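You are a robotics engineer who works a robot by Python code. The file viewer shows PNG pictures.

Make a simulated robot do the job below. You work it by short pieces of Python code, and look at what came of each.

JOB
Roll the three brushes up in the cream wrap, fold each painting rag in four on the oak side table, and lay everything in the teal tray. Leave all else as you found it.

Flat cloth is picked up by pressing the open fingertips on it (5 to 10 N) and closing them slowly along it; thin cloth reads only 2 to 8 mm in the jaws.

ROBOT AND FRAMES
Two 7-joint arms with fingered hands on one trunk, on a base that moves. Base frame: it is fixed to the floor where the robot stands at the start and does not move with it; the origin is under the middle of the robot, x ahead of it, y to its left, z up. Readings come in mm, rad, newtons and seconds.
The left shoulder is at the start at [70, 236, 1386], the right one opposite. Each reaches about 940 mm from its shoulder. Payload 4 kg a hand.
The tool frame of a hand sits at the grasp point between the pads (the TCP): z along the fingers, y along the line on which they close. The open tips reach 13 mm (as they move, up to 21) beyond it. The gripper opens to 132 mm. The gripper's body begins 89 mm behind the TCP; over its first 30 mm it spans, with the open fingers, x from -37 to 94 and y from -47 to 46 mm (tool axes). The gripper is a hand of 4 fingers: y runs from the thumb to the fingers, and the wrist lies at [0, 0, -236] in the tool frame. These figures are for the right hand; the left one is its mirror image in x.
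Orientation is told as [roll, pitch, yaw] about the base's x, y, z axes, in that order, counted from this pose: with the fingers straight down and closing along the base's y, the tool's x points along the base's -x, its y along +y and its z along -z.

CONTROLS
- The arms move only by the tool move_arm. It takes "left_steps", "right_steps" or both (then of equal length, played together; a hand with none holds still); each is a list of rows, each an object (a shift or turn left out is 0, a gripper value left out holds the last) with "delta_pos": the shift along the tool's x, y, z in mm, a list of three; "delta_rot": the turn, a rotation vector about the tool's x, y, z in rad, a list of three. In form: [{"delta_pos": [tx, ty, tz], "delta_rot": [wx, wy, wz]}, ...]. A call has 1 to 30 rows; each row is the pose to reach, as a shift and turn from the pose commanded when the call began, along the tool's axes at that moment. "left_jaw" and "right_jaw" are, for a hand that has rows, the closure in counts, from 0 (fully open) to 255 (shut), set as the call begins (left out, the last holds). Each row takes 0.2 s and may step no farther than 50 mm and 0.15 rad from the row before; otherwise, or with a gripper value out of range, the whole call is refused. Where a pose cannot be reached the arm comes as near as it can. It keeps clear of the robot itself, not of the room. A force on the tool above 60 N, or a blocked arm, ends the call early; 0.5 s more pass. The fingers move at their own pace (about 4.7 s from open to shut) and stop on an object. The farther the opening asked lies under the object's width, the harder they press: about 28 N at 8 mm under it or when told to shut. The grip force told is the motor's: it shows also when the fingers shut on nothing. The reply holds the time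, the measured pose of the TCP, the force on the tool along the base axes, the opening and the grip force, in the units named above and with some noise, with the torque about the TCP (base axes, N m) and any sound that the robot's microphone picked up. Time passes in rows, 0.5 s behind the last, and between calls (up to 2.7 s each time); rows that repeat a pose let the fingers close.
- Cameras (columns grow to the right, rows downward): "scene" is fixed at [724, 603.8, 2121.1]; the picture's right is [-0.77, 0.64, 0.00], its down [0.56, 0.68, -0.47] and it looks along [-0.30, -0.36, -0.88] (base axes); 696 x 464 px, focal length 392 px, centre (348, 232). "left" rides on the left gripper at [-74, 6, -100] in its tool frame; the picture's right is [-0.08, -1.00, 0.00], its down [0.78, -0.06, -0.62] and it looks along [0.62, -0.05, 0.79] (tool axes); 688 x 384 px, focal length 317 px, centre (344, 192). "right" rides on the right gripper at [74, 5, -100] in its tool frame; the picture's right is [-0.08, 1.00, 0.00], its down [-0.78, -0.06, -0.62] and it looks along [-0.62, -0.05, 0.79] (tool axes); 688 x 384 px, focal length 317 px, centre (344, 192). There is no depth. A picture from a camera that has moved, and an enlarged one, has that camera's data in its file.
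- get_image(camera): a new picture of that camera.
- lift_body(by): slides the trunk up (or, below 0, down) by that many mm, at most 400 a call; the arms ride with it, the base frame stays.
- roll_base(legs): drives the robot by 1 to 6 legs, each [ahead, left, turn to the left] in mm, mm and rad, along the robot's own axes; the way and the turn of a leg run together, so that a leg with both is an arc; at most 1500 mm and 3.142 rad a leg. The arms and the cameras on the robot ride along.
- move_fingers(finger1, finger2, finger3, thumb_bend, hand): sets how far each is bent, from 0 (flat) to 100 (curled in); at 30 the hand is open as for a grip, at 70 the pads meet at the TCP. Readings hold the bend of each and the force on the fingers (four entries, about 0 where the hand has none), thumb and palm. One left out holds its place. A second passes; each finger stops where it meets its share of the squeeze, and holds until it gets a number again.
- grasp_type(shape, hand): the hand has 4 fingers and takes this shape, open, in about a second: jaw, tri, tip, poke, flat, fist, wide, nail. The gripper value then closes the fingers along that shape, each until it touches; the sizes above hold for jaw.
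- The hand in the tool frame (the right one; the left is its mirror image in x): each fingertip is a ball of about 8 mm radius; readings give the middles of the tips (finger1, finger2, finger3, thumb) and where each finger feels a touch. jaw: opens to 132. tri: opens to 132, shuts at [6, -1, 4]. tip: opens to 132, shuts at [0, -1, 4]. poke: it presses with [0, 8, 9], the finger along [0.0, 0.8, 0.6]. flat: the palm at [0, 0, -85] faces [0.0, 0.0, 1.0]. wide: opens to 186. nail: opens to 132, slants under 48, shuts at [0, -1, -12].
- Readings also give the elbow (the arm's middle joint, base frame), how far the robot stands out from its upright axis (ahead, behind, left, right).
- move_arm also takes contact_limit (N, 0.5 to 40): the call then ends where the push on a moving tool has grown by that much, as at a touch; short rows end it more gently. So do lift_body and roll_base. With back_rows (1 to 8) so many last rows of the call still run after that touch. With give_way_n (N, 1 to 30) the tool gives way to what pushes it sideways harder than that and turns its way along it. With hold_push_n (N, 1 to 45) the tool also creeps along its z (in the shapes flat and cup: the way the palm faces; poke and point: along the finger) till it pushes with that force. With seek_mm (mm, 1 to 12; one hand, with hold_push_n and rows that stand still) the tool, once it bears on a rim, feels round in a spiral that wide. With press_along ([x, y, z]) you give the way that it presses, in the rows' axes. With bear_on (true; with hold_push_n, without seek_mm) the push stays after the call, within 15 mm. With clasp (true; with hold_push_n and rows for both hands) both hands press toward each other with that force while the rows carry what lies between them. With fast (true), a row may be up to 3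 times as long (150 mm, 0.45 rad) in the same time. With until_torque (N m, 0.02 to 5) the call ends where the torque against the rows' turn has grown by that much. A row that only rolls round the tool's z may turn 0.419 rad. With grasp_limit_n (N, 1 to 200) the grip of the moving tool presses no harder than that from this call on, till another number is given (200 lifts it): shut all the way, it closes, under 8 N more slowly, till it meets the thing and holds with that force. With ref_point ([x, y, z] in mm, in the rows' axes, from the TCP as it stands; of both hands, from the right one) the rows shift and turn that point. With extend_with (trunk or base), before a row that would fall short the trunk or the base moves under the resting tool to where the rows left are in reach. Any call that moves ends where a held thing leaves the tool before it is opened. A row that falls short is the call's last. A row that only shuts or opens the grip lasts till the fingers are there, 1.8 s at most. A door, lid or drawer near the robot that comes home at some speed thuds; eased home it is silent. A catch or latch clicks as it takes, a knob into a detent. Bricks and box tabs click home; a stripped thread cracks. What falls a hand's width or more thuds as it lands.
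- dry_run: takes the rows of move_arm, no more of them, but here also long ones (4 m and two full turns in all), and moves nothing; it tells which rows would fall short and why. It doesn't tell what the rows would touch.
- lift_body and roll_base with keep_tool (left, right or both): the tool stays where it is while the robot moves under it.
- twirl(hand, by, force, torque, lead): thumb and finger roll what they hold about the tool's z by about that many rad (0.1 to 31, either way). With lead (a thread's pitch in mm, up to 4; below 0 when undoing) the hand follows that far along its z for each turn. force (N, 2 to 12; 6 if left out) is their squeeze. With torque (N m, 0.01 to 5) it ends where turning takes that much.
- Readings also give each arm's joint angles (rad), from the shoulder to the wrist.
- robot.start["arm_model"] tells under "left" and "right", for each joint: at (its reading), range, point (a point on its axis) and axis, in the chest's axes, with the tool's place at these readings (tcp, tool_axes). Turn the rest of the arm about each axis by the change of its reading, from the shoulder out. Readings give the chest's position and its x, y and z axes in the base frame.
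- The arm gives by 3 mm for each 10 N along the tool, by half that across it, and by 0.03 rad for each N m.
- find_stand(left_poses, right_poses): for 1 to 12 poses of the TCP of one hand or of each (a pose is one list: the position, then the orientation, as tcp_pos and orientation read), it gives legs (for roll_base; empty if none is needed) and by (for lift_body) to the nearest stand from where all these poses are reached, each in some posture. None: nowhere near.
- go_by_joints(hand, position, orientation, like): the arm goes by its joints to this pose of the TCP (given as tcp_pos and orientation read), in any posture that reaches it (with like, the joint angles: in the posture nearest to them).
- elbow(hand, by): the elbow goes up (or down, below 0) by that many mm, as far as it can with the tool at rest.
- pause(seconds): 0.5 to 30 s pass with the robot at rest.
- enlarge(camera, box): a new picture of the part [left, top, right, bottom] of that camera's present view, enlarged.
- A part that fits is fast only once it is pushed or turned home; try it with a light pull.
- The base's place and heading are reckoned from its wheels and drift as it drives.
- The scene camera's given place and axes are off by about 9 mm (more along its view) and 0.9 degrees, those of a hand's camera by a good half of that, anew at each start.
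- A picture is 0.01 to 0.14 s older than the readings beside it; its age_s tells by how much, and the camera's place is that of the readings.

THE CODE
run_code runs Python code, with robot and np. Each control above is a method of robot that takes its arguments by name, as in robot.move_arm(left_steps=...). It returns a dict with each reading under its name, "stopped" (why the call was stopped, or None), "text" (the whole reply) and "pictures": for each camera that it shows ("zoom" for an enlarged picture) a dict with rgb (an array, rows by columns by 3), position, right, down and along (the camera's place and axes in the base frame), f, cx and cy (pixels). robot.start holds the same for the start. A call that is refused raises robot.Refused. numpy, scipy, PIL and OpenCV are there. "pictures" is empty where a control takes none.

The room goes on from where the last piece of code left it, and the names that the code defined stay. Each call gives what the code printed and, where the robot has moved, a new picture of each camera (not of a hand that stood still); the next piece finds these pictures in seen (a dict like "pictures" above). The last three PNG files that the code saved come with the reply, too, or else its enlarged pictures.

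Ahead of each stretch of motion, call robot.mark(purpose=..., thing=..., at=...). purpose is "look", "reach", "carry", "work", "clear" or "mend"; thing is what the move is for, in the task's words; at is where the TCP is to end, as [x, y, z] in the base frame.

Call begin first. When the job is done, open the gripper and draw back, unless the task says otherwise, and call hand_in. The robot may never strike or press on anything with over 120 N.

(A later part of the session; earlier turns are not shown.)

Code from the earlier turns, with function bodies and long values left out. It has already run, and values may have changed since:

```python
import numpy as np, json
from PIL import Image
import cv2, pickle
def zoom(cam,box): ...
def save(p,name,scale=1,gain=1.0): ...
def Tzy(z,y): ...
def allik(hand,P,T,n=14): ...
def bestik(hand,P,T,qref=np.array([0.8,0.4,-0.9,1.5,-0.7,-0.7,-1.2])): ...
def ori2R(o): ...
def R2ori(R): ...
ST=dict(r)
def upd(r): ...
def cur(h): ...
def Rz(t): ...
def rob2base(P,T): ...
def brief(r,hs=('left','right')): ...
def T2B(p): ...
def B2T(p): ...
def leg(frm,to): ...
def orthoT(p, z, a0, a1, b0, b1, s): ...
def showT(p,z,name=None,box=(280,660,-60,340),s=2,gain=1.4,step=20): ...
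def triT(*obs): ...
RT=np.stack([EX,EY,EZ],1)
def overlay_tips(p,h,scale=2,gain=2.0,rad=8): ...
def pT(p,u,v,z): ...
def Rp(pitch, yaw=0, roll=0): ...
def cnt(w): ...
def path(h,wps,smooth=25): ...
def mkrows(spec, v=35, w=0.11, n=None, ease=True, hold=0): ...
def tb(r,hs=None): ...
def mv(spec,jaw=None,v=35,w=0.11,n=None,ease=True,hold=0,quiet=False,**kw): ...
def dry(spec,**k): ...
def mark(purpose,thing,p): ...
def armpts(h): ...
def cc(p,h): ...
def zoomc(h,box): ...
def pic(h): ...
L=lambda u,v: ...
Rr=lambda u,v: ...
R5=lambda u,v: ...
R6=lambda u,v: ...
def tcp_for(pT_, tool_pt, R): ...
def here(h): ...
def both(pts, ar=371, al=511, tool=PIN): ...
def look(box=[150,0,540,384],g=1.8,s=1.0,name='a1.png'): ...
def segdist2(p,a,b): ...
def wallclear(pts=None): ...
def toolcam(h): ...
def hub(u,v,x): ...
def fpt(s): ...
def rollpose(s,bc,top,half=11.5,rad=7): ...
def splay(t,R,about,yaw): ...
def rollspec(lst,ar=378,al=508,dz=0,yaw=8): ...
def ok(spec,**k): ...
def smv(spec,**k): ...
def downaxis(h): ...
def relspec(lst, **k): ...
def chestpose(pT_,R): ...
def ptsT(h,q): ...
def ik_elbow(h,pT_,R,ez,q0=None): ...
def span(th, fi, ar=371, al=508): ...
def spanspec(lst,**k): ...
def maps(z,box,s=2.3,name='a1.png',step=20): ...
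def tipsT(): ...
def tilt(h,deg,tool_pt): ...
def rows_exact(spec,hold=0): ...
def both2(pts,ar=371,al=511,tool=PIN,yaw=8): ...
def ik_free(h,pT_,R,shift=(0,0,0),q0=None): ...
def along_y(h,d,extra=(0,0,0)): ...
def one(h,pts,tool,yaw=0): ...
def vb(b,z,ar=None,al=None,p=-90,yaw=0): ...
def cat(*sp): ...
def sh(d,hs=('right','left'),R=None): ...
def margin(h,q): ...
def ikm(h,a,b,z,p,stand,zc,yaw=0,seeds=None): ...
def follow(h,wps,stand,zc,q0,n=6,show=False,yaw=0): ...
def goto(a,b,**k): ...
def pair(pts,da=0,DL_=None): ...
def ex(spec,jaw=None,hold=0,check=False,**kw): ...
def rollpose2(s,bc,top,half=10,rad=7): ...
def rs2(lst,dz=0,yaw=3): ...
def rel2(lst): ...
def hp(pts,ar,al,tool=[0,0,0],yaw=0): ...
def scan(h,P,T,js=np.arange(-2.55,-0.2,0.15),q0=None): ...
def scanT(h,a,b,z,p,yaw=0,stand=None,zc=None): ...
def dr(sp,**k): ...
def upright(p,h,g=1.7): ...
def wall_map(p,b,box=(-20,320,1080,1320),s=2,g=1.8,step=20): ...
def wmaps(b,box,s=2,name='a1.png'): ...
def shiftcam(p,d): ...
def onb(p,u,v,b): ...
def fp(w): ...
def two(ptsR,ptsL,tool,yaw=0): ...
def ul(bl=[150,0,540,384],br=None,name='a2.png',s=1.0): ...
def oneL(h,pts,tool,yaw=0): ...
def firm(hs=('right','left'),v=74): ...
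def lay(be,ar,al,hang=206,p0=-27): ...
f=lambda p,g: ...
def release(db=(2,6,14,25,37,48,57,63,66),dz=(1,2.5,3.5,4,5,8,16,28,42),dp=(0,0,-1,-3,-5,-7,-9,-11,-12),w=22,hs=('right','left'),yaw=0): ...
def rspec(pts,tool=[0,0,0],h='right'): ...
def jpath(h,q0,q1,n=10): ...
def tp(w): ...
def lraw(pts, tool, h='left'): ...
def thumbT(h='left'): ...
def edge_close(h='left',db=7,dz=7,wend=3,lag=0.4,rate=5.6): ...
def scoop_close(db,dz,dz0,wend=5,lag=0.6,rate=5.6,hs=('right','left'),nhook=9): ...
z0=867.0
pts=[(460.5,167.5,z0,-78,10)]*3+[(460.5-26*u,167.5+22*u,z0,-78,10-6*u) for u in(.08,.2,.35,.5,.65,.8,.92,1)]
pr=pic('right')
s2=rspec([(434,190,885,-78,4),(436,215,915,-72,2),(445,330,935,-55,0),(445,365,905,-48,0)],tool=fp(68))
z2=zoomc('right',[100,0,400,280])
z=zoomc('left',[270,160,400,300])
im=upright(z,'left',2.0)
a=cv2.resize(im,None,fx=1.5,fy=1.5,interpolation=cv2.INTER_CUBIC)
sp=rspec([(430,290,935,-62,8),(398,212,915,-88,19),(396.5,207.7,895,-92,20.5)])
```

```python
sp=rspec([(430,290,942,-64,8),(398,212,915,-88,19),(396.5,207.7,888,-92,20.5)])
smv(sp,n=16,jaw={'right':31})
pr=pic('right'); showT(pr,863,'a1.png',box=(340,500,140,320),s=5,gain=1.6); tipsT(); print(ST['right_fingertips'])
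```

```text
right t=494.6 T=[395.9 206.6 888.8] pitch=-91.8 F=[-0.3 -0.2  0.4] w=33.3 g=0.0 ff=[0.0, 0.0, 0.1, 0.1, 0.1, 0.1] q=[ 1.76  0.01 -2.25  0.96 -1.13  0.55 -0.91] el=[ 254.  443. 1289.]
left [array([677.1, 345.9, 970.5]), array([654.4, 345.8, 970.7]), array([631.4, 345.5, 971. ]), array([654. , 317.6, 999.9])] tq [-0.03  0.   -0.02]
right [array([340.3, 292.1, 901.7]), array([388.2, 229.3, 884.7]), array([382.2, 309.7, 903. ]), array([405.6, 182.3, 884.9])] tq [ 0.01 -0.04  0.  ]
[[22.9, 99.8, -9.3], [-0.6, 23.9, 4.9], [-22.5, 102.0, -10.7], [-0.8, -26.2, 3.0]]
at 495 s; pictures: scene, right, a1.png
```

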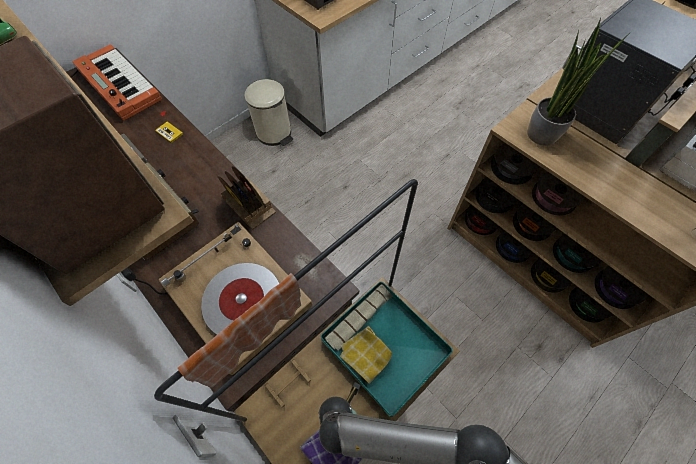

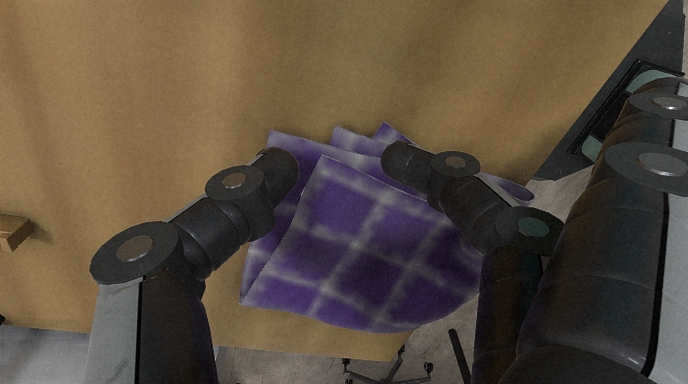

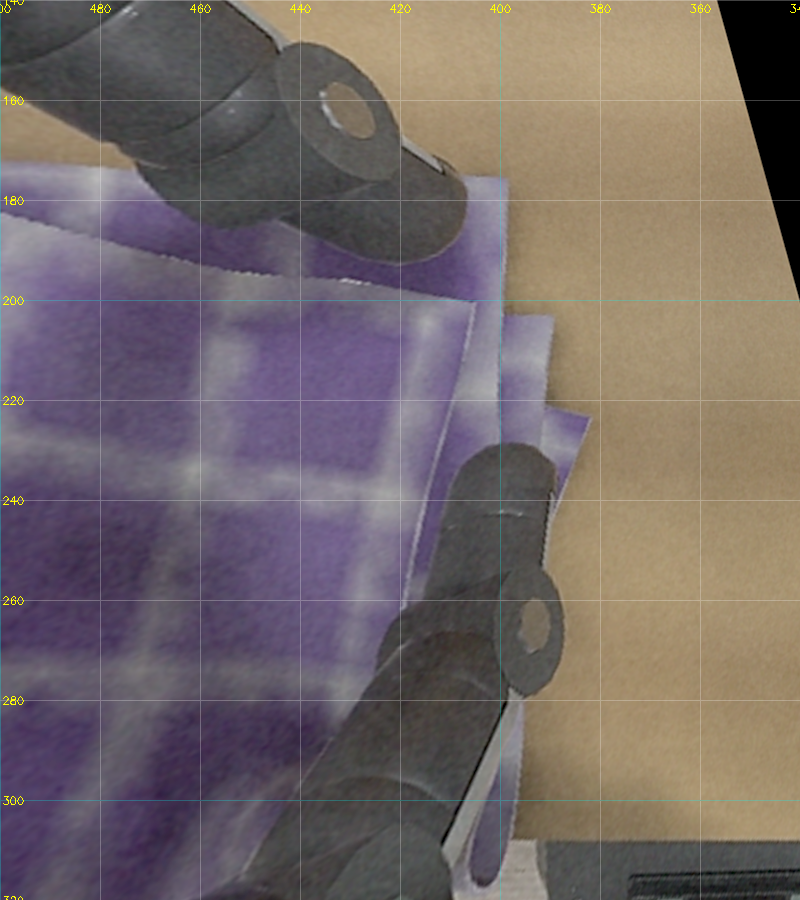

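```python
ex(rspec([(396,207,z,-92,20.5) for z in(881,876,873.5,872.5)]))
P=B2T(cur('right')[0])
ex(rspec([(396,207,P[2],-92,20.5)]*5),hold_push_n=4); tipsT()
pr=pic('right'); showT(pr,863,'a1.png',box=(340,500,140,320),s=5,gain=1.6)
```

```text
right t=495.8 T=[395.9 207.2 873.2] pitch=-91.7 F=[ 0.2 -0.2  3.5] w=33.3 g=0.1 ff=[0.1, 0.0, 0.0, 0.0, 0.0, 0.1] q=[ 1.71  0.02 -2.2   0.92 -1.16  0.5  -0.95] el=[ 252.  442. 1274.]
right t=497.1 T=[396.2 206.7 873.7] pitch=-91.9 F=[-0.6 -0.4  4. ] w=31.4 g=0.1 ff=[0.0, 0.0, 0.0, 0.0, 0.0, 0.0] q=[ 1.71  0.02 -2.2   0.92 -1.15  0.5  -0.95] el=[ 252.  441. 1273.]
left [array([676.9, 346. , 970.2]), array([654.2, 345.9, 970.4]), array([631.2, 345.6, 970.7]), array([653.8, 317.7, 999.6])] tq [ 0.02  0.03 -0.03]
right [array([339.4, 292.8, 886.7]), array([388.3, 229.5, 869.6]), array([381.5, 309.7, 887.9]), array([405.1, 183.3, 869.1])] tq [-0.06 -0.07  0.  ]
at 497 s; pictures: scene, right, a1.png
```

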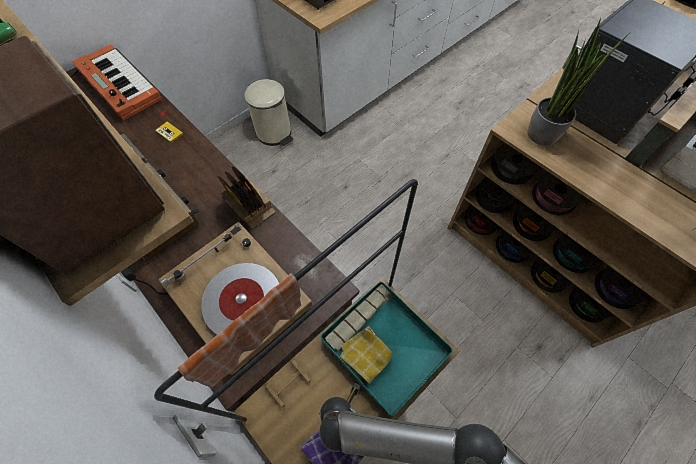

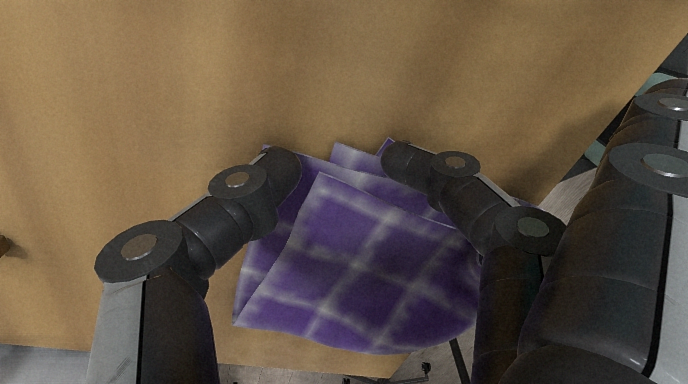

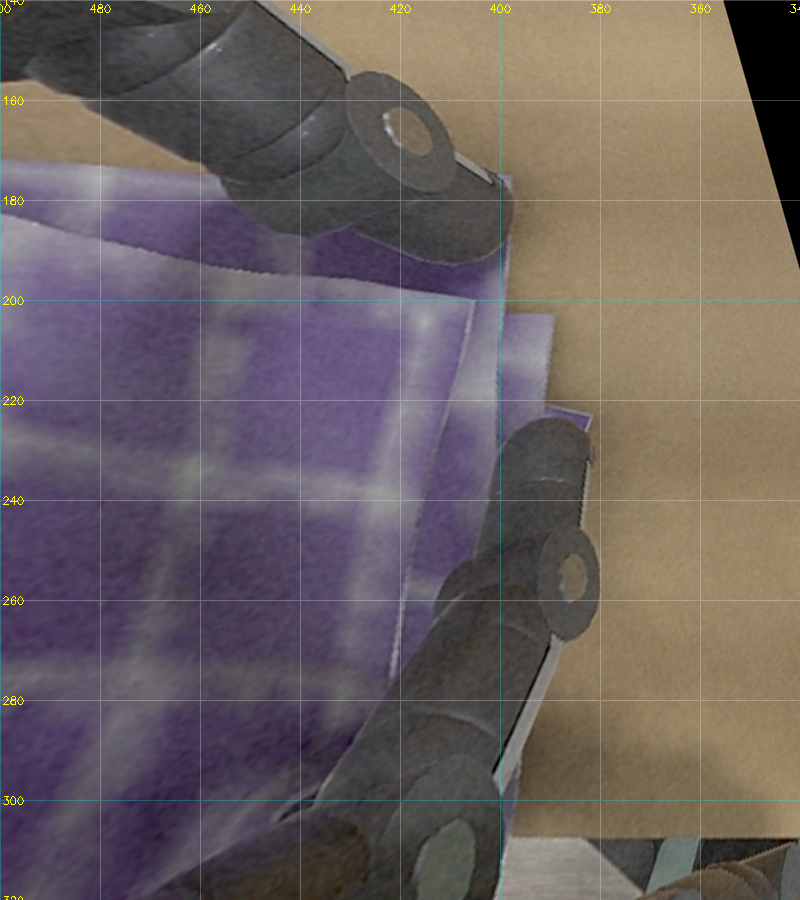

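```python
P=B2T(cur('right')[0])
pts=[(396,206.7-1.0*i,P[2],-91.2,20.5+1.2*i) for i in range(7)]
ex(rspec(pts),jaw={'right':9},hold_push_n=4,grasp_limit_n=7.5); tipsT()
pr=pic('right'); showT(pr,863,'a1.png',box=(340,560,140,320),s=4.5,gain=1.6)
z=zoomc('left',[270,160,400,300]); im=upright(z,'left',2.0); a=cv2.resize(im,None,fx=1.5,fy=1.5,interpolation=cv2.INTER_CUBIC); Image.fromarray(a).save('a2.png')
```

```text
STOPPED: stopped in row 7 (right hand): the held thing left the tool; the commanded pose is now the measured one
right t=498.9 T=[396.1 203.9 872. ] pitch=-91.3 F=[-0.4  0.   1.8] w=9.6 g=0.1 ff=[0.0, 0.0, 0.1, 0.0, 0.8, 0.1] q=[ 1.72  0.01 -2.22  0.92 -1.13  0.51 -1.01] el=[ 255.  442. 1274.]
   > right_touch: [-, -, -, [-4.2, -13.8, 14.1]]
   > stopped in row 7 (right hand): the held thing left the tool; the commanded pose is now the measured one
left [array([676.9, 346.2, 970.5]), array([654.2, 346.1, 970.7]), array([631.2, 345.8, 971. ]), array([653.8, 317.9, 999.9])] tq [ 0.03  0.03 -0.04]
right [array([334.6, 283.7, 883. ]), array([391.8, 214.6, 867.7]), array([374.9, 304.2, 884. ]), array([401.1, 192.2, 868.6])] tq [ 0.04 -0.08  0.  ]
at 499 s; pictures: scene, right, a1.png, a2.png
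```

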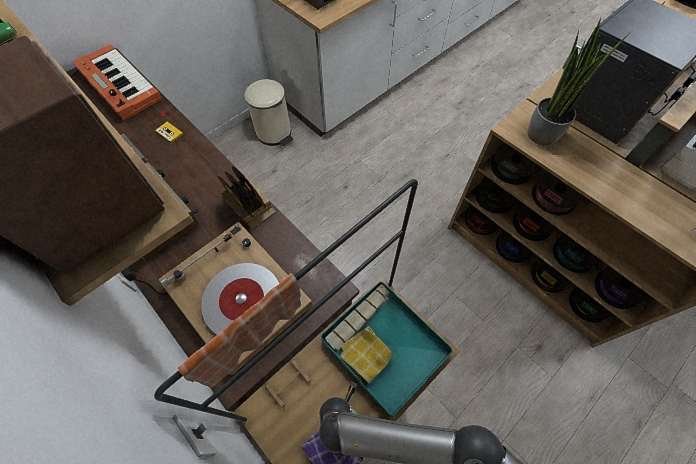

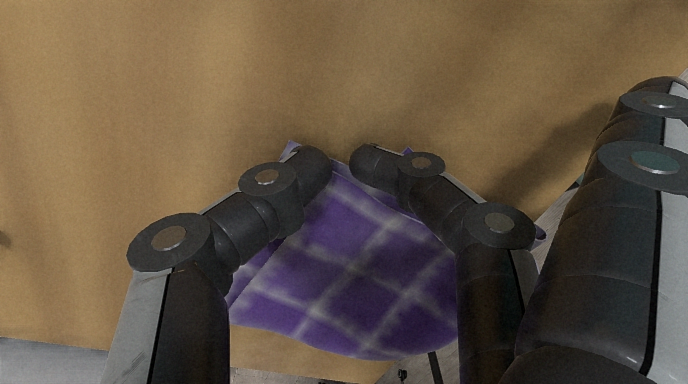

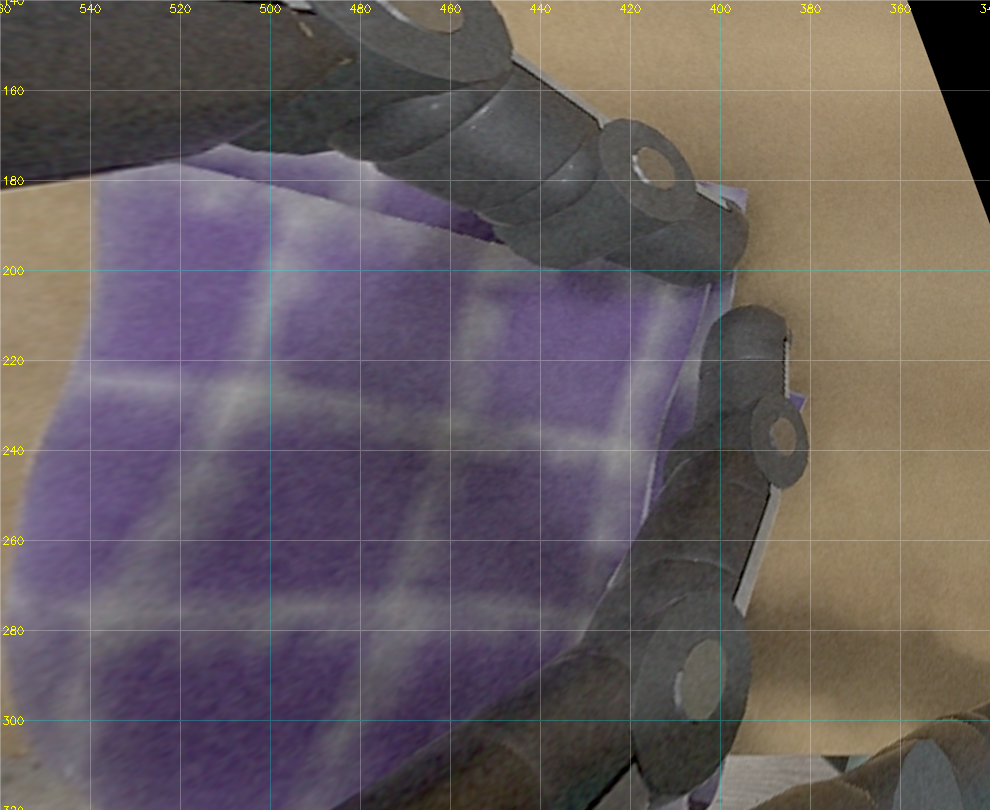

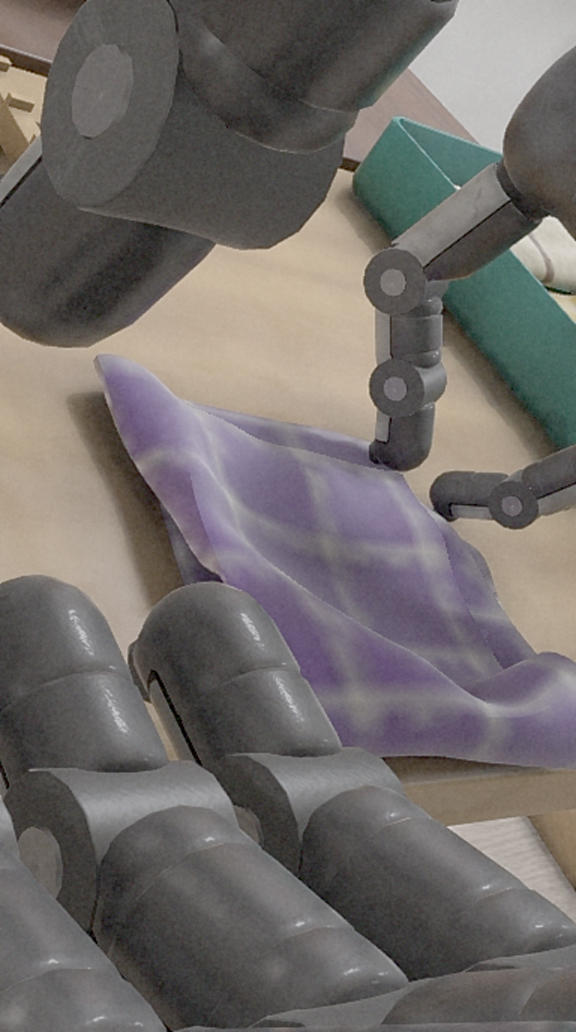

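```python
ex(rspec([(396,204,z,-91.3,26) for z in(876,882,888,890)]),jaw={'right':30}); tipsT()
pr=pic('right'); showT(pr,863,'a1.png',box=(340,500,140,330),s=5,gain=1.6)
z=zoomc('right',[250,90,560,260]); save(z,'a2.png',2,1.7)
```

```text
right t=500.1 T=[396.2 203.6 889.7] pitch=-91.0 F=[-0.2 -0.4  0.2] w=31.1 g=0.0 ff=[0.0, 0.1, 0.1, 0.0, 0.0, 0.1] q=[ 1.75  0.03 -2.21  0.96 -1.15  0.51 -1.02] el=[ 249.  443. 1287.]
left [array([677. , 345.9, 970.3]), array([654.3, 345.8, 970.5]), array([631.3, 345.5, 970.8]), array([653.9, 317.6, 999.7])] tq [ 0.03  0.02 -0.03]
right [array([332.6, 282.9, 901.9]), array([386. , 225. , 885.2]), array([373.7, 303. , 900.8]), array([407.6, 181. , 884.6])] tq [ 0.07 -0.03 -0.02]
at 500 s; pictures: scene, right, a1.png, a2.png
```

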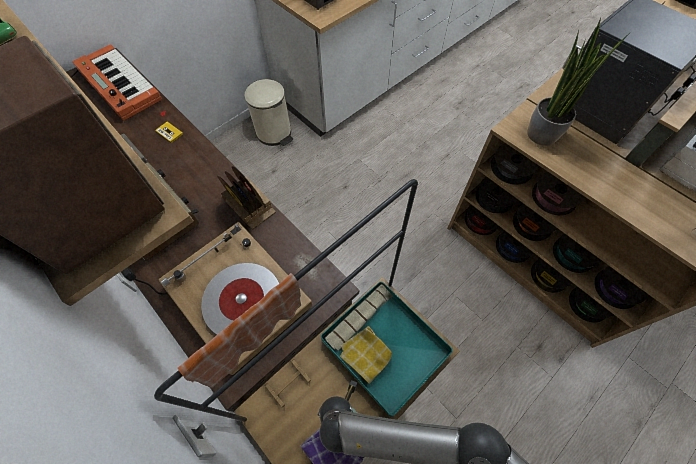

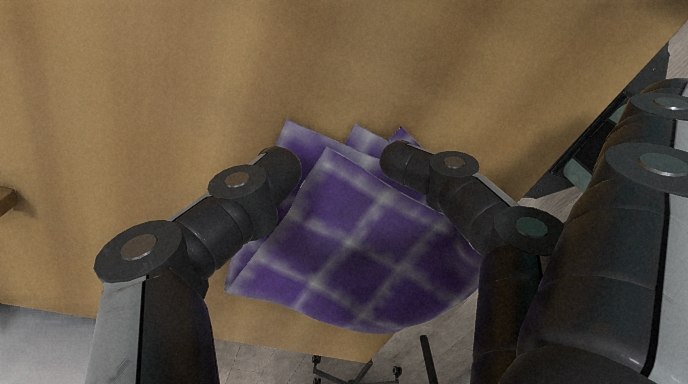

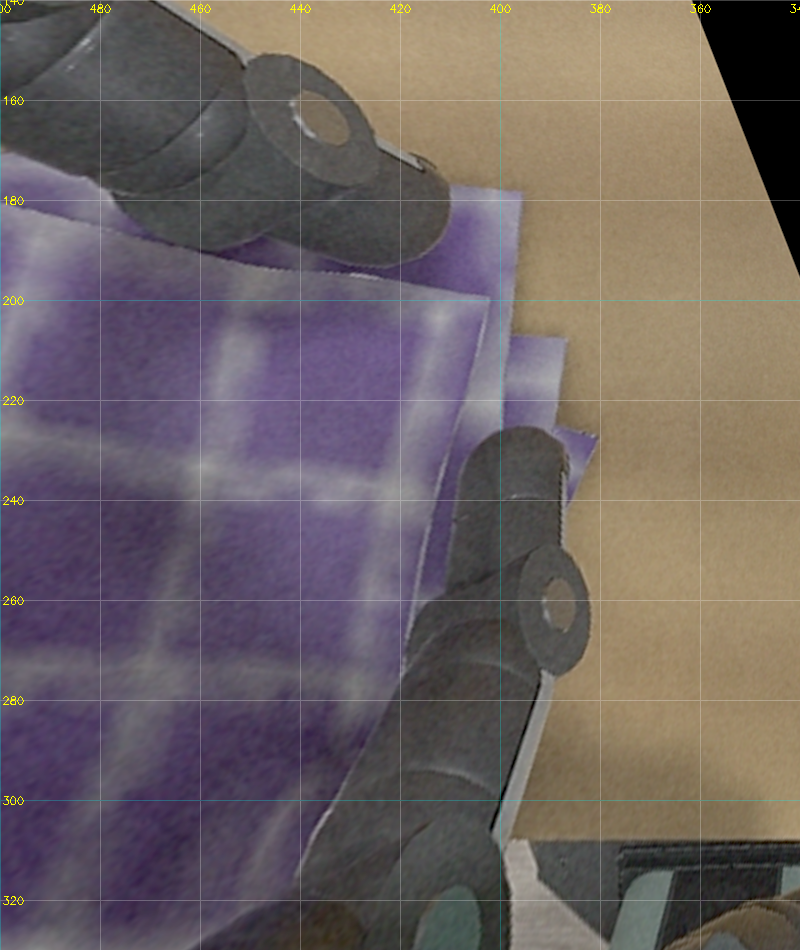

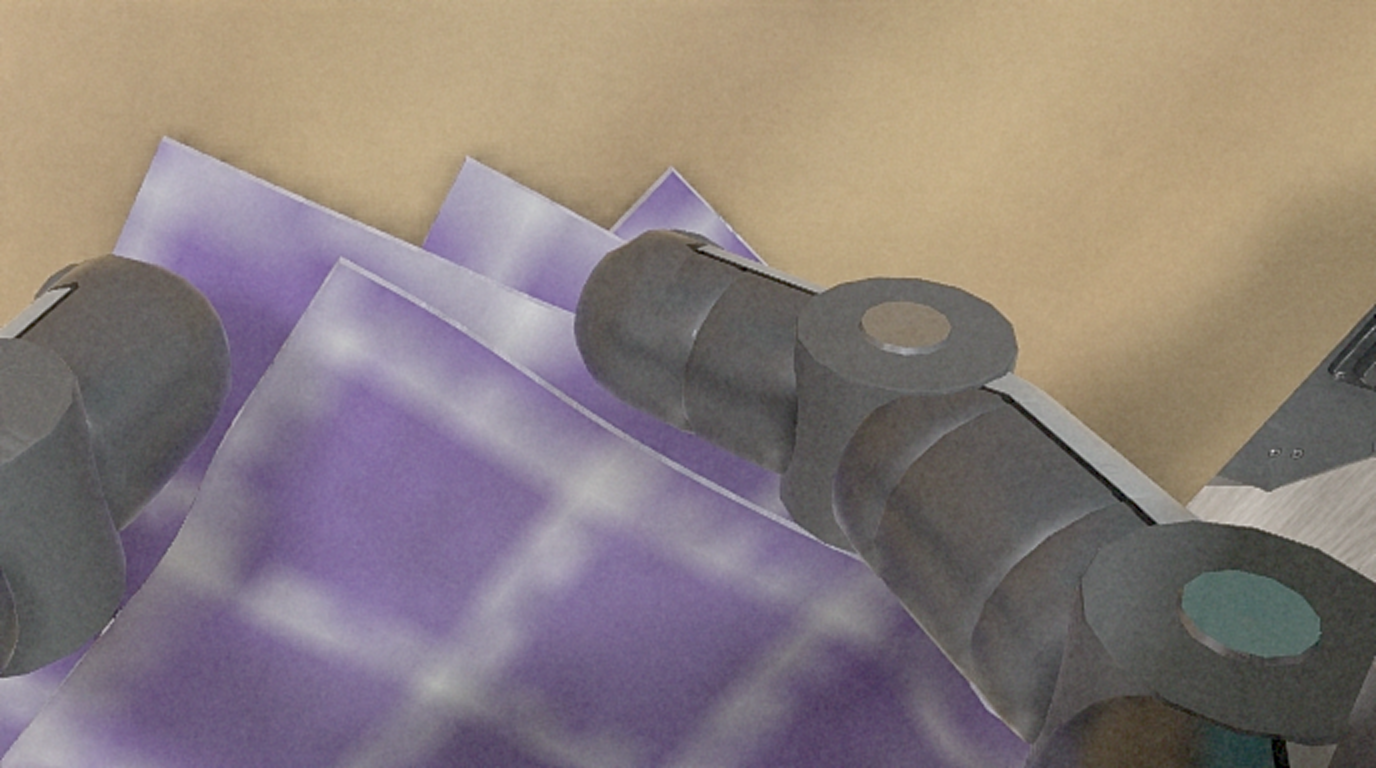

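```python
tq0=RT.T@np.array(ST['right_ft_torque'])
ex(rspec([(396.5,207,886,-91.5,19),(397,211,880,-91.5,12),(397,212,876,-91.5,11),(397,212,874.5,-91.5,11)]),jaw={'right':37})
P=B2T(cur('right')[0]); tq1=RT.T@np.array(ST['right_ft_torque']); print(tq0,tq1)
ex(rspec([(397,212,P[2],-91.5,11)]*5),hold_push_n=7); tipsT()
print([l for l in ST['text'].split('\n') if 'touch' in l or 'torque' in l] if 'text' in ST else '')
pr=pic('right'); showT(pr,863,'a1.png',box=(340,500,140,330),s=5,gain=1.6)
z=zoomc('left',[290,190,400,300]); im=upright(z,'left',2.0); a=cv2.resize(im,None,fx=1.5,fy=1.5,interpolation=cv2.INTER_CUBIC); Image.fromarray(a).save('a2.png')
```

```text
right t=501.4 T=[396.5 212.9 874.5] pitch=-91.5 F=[-0.2 -0.3  0.5] w=36.6 g=0.1 ff=[0.0, 0.0, 0.0, 0.1, 0.0, 0.1] q=[ 1.7   0.05 -2.14  0.97 -1.18  0.44 -0.78] el=[ 240.  440. 1273.]
[ 0.07 -0.03 -0.02] [ 0.04 -0.04  0.  ]
right t=502.6 T=[396.9 211.2 873.4] pitch=-91.3 F=[-0.3  0.6  7.6] w=36.3 g=0.1 ff=[0.0, 0.1, 0.1, 0.0, 0.0, 0.0] q=[ 1.7   0.05 -2.14  0.95 -1.18  0.44 -0.79] el=[ 243.  440. 1271.]
left [array([676.8, 346.5, 970.3]), array([654.1, 346.4, 970.5]), array([631.1, 346.1, 970.8]), array([653.7, 318.2, 999.7])] tq [ 0.04  0.05 -0.05]
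right [array([355.4, 303.9, 885.9]), array([392.2, 237.4, 869.4]), array([400.3, 313. , 884.9]), array([403. , 184.7, 870.3])] tq [ 0.05 -0.06 -0.01]
['left_ft_torque: [0.04, 0.05, -0.05]', 'right_ft_torque: [0.05, -0.06, -0.01]']
at 503 s; pictures: scene, right, a1.png, a2.png
```

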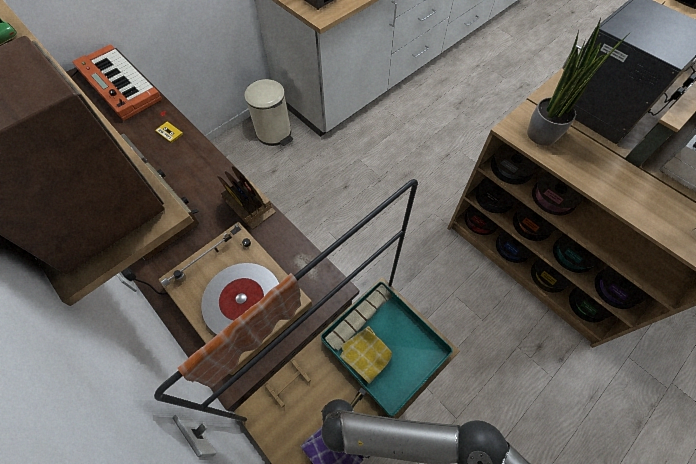

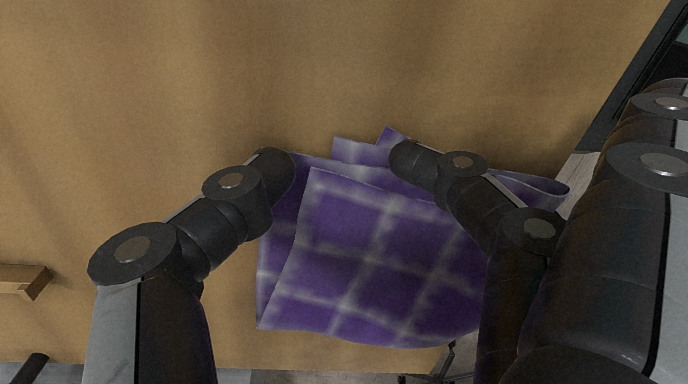

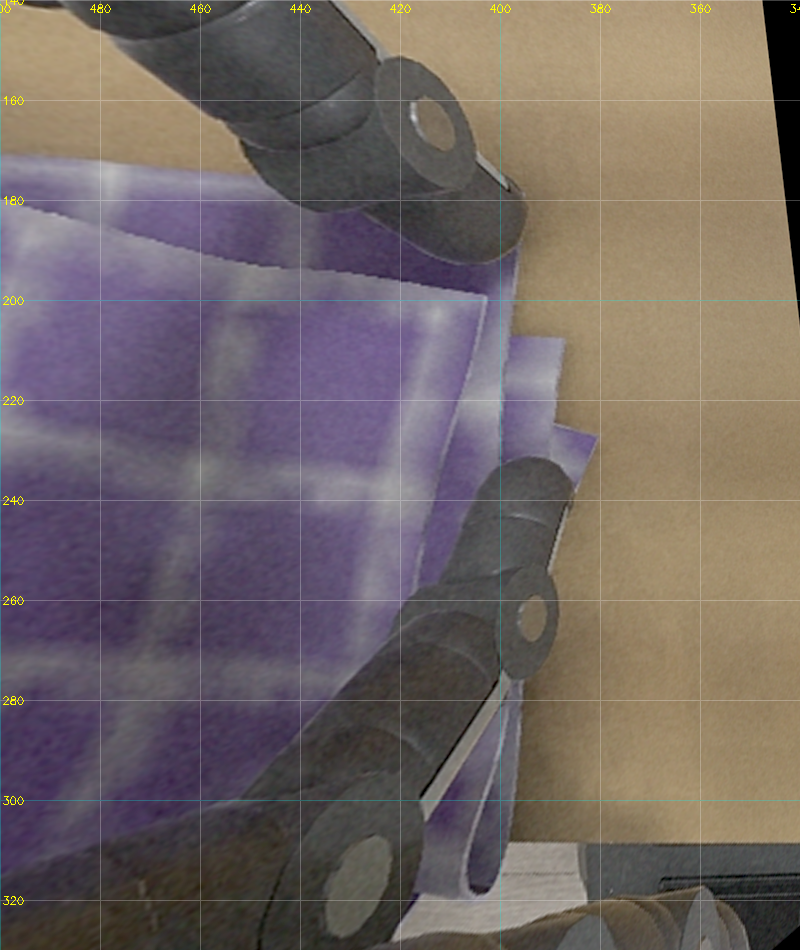

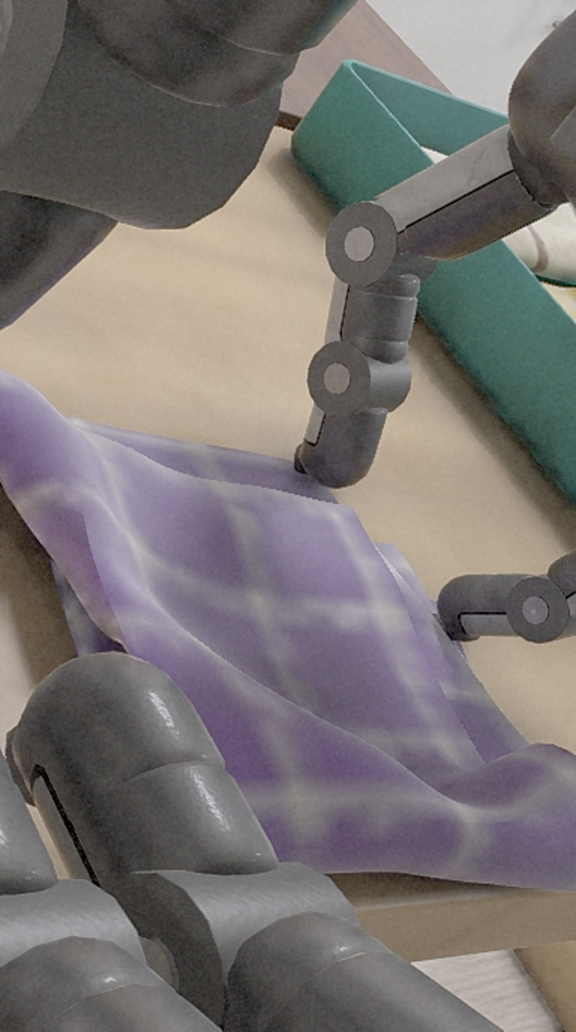

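```python
P=B2T(cur('right')[0])
pts=[(397,b,P[2],-91.4,y) for b,y in zip((210.5,208,205.5,203,200.5,199,199,199),(11,12,14,16,19,22,23,23))]
ex(rspec(pts),jaw={'right':11},hold_push_n=7,grasp_limit_n=7.5); tipsT()
pr=pic('right'); showT(pr,863,'a1.png',box=(340,560,140,320),s=4.5,gain=1.6)
z=zoomc('left',[270,160,400,300]); im=upright(z,'left',2.0); a=cv2.resize(im,None,fx=1.5,fy=1.5,interpolation=cv2.INTER_CUBIC); Image.fromarray(a).save('a2.png')
```

```text
right t=504.6 T=[397.4 198.6 871.3] pitch=-91.3 F=[0.  1.2 6.9] w=10.7 g=2.3 ff=[0.0, 0.0, 0.1, 0.0, 0.0, 0.0] q=[ 1.7  -0.01 -2.23  0.86 -1.14  0.53 -1.  ] el=[ 263.  442. 1269.]
left [array([676.9, 346.5, 970.3]), array([654.2, 346.4, 970.5]), array([631.2, 346.1, 970.8]), array([653.8, 318.2, 999.7])] tq [-0.02  0.03 -0.05]
right [array([346.5, 262.3, 870.2]), array([394.1, 205.8, 868.6]), array([385.7, 286.4, 873.6]), array([402. , 188.8, 868.8])] tq [-0.   -0.03 -0.01]
at 505 s; pictures: scene, right, a1.png, a2.png
```

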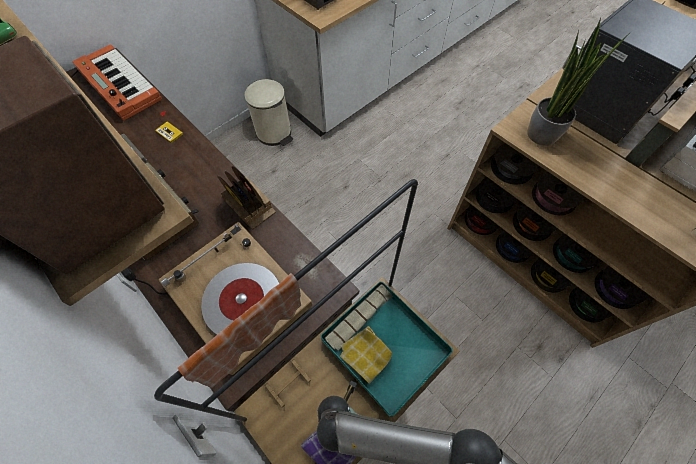

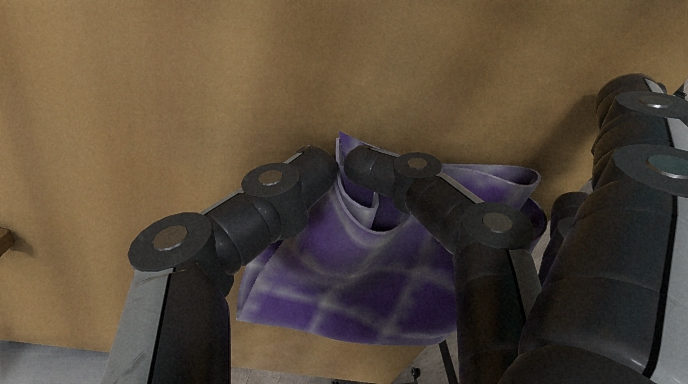

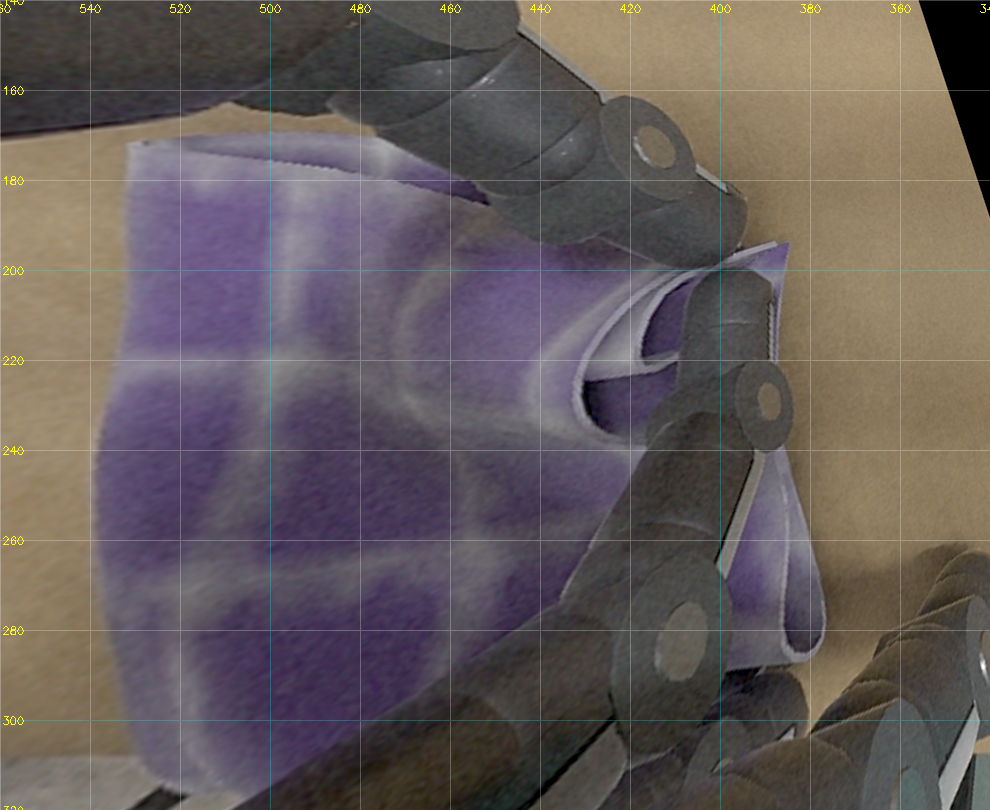

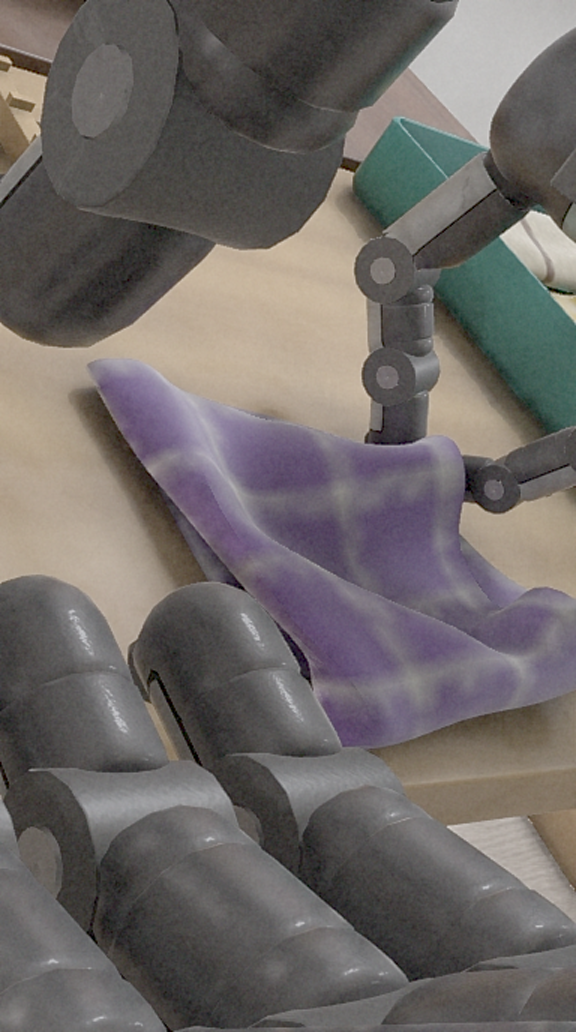

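```python
z=zoomc('right',[290,110,490,250]); save(z,'a2.png',2,1.8)
z=zoomc('right',[420,130,600,290]); save(z,'a1.png',1.5,1.8); print(ST['right_fingertips'],ST['right_bend'])
```

```text
[[22.2, 78.4, 3.2], [0.2, 7.8, 2.9], [-23.3, 85.5, -0.1], [-0.4, -10.9, 2.2]] [25.0, 71.0, 18.0, 67.0]
at 505 s; pictures: a2.png, a1.png
```

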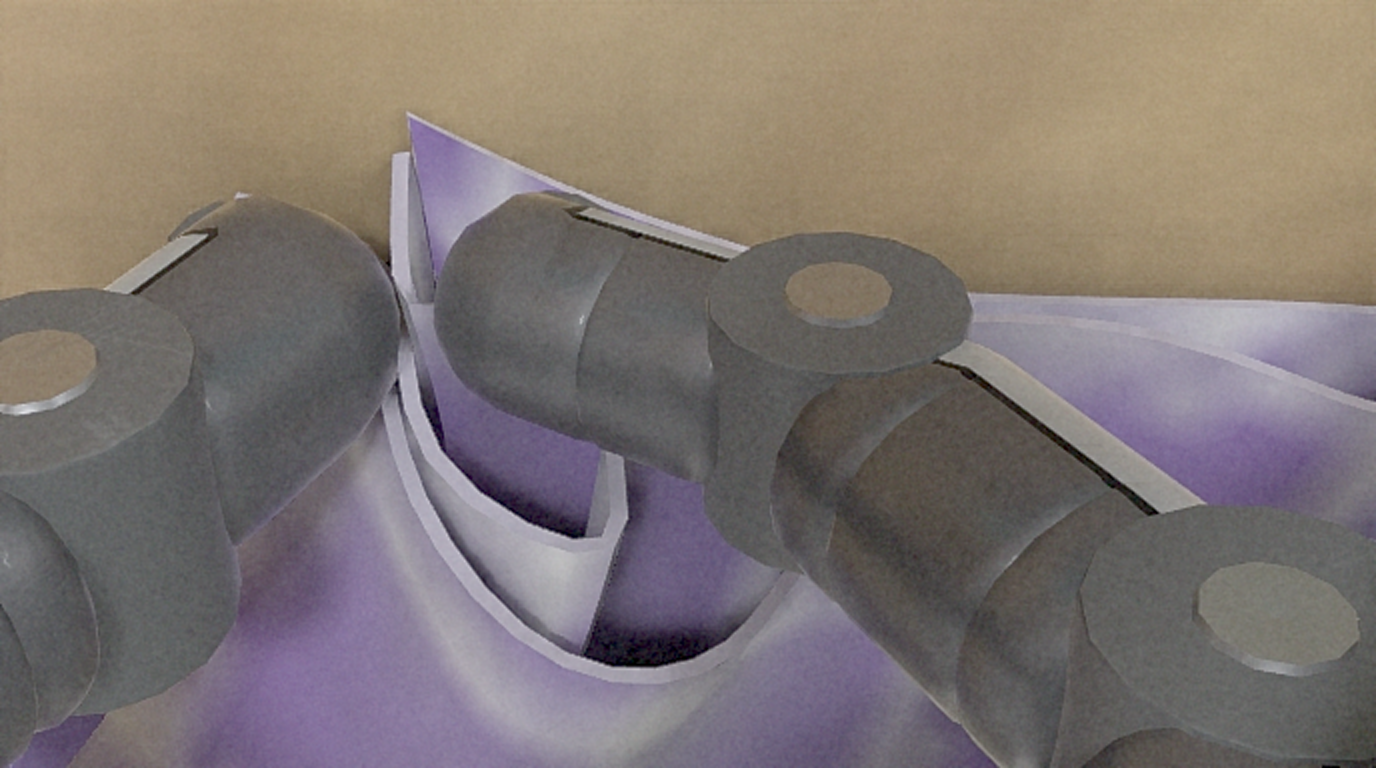

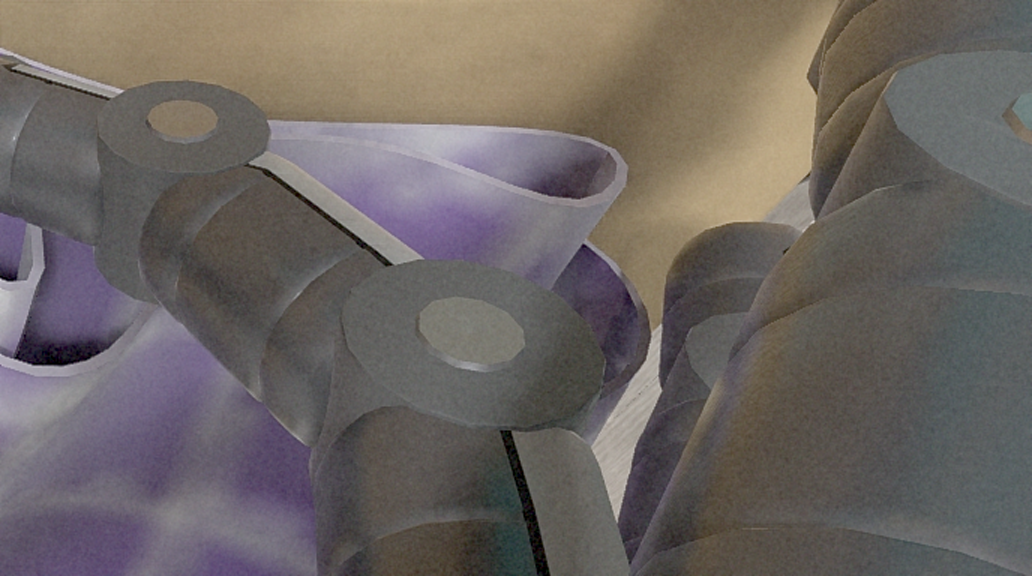

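```python
ex(rspec([(397,b,z,-91.3,y) for b,z,y in((198,874,23),(198,879,23),(200,887,21),(204,896,18),(210,904,14),(216,908,10),(218,908,8))]),jaw={'right':44},grasp_limit_n=10); tipsT()
pr=pic('right'); showT(pr,863,'a1.png',box=(340,560,140,330),s=4.5,gain=1.6)
z=zoomc('left',[270,160,400,300]); im=upright(z,'left',2.0); a=cv2.resize(im,None,fx=1.5,fy=1.5,interpolation=cv2.INTER_CUBIC); Image.fromarray(a).save('a2.png')
```

```text
right t=507.0 T=[396.3 218.8 904.8] pitch=-91.4 F=[-0.4 -0.3  0. ] w=45.1 g=0.2 ff=[0.1, 0.0, 0.0, 0.1, 0.0, 0.1] q=[ 1.75  0.09 -2.09  1.04 -1.24  0.42 -0.72] el=[ 229.  443. 1291.]
left [array([676.8, 345.9, 970.4]), array([654.1, 345.8, 970.6]), array([631.1, 345.5, 970.9]), array([653.7, 317.6, 999.8])] tq [ 0.    0.03 -0.04]
right [array([359.6, 316.5, 919.7]), array([392.4, 248.1, 900.6]), array([405.1, 322.3, 919.7]), array([400.7, 188. , 901.3])] tq [ 0.03 -0.07 -0.01]
at 507 s; pictures: scene, right, a1.png, a2.png
```

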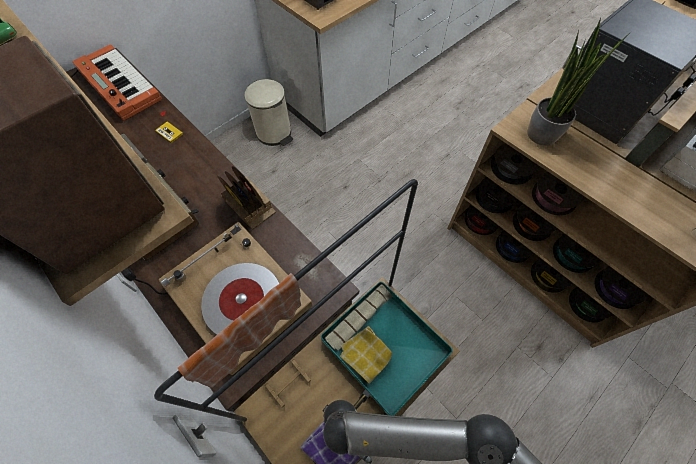

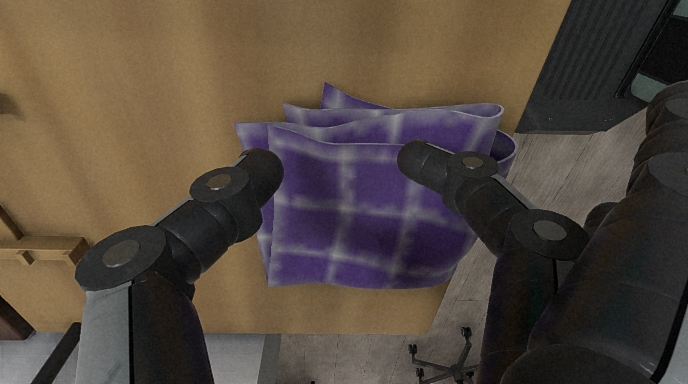

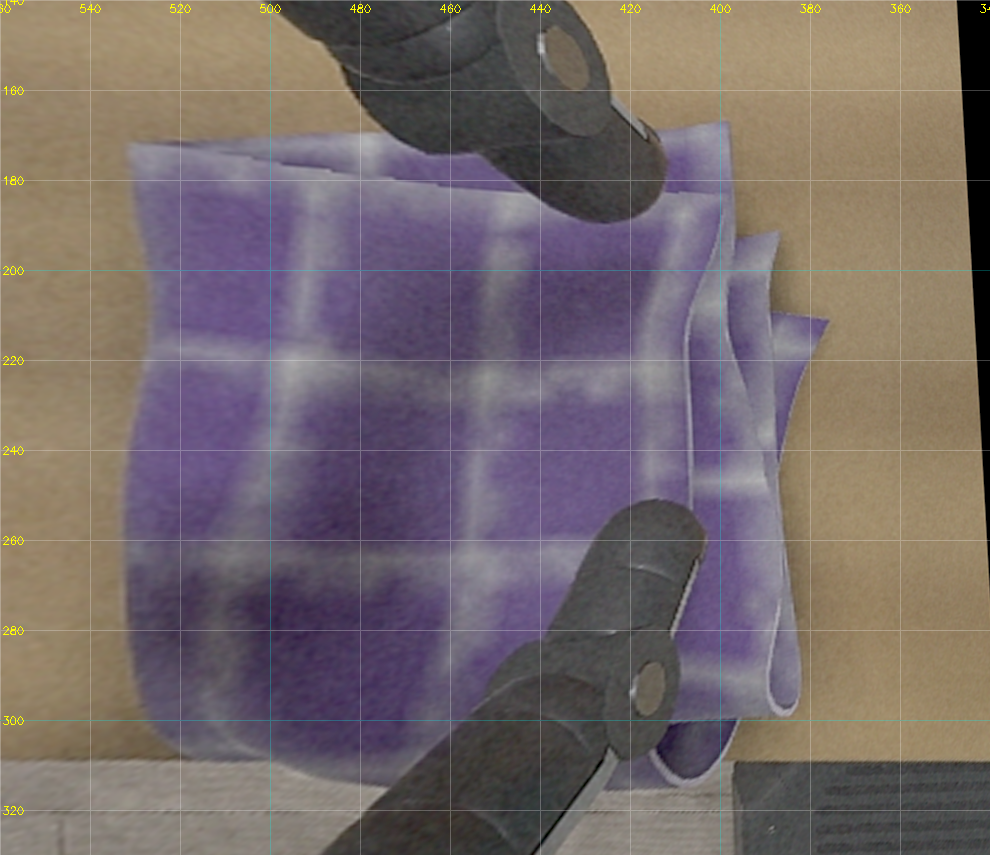

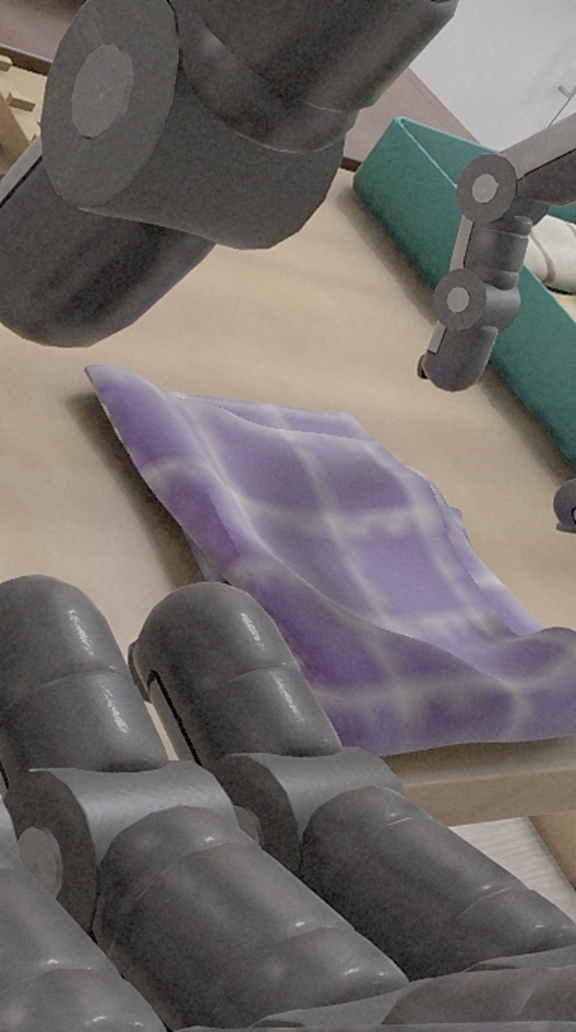

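```python
sp=rspec([(392,238,895,-92,-9),(391,242,884,-92,-13),(391,242,876,-92,-13)])
print(dr(cat(sp,rspec([(391,242,868,-92,-13),(388.5,251,868,-92,-5.5)]))))
smv(sp,v=10,w=0.09,jaw={'right':36})
P=B2T(cur('right')[0]); tq1=RT.T@np.array(ST['right_ft_torque']); print(tq1)
ex(rspec([(391,242,P[2],-92,-13)]*5),hold_push_n=7); tipsT()
pr=pic('right'); showT(pr,863,'a1.png',box=(340,500,140,330),s=5,gain=1.6)
```

```text
every row is in reach
right t=508.9 T=[390.9 241.9 875.8] pitch=-92.0 F=[-0.3 -0.1  0.9] w=36.3 g=0.0 ff=[0.0, 0.0, 0.0, 0.0, 0.0, 0.1] q=[ 1.68  0.17 -1.99  1.14 -1.26  0.29 -0.34] el=[ 202.  441. 1268.]
[ 0.04 -0.05  0.  ]
right t=510.0 T=[391.1 242.2 874. ] pitch=-92.0 F=[-0.3  0.3  8.3] w=36.6 g=0.1 ff=[0.1, 0.0, 0.0, 0.1, 0.0, 0.0] q=[ 1.67  0.17 -1.99  1.13 -1.26  0.29 -0.34] el=[ 202.  441. 1266.]
left [array([676.9, 346.5, 970.6]), array([654.2, 346.4, 970.8]), array([631.2, 346.1, 971.1]), array([ 653.8,  318.2, 1000. ])] tq [ 0.01  0.08 -0.08]
right [array([391.6, 346.8, 889.7]), array([396.8, 268.2, 869.8]), array([435. , 333.2, 886.1]), array([385.1, 215.7, 870.1])] tq [ 0.05 -0.06  0.01]
at 510 s; pictures: scene, right, a1.png
```

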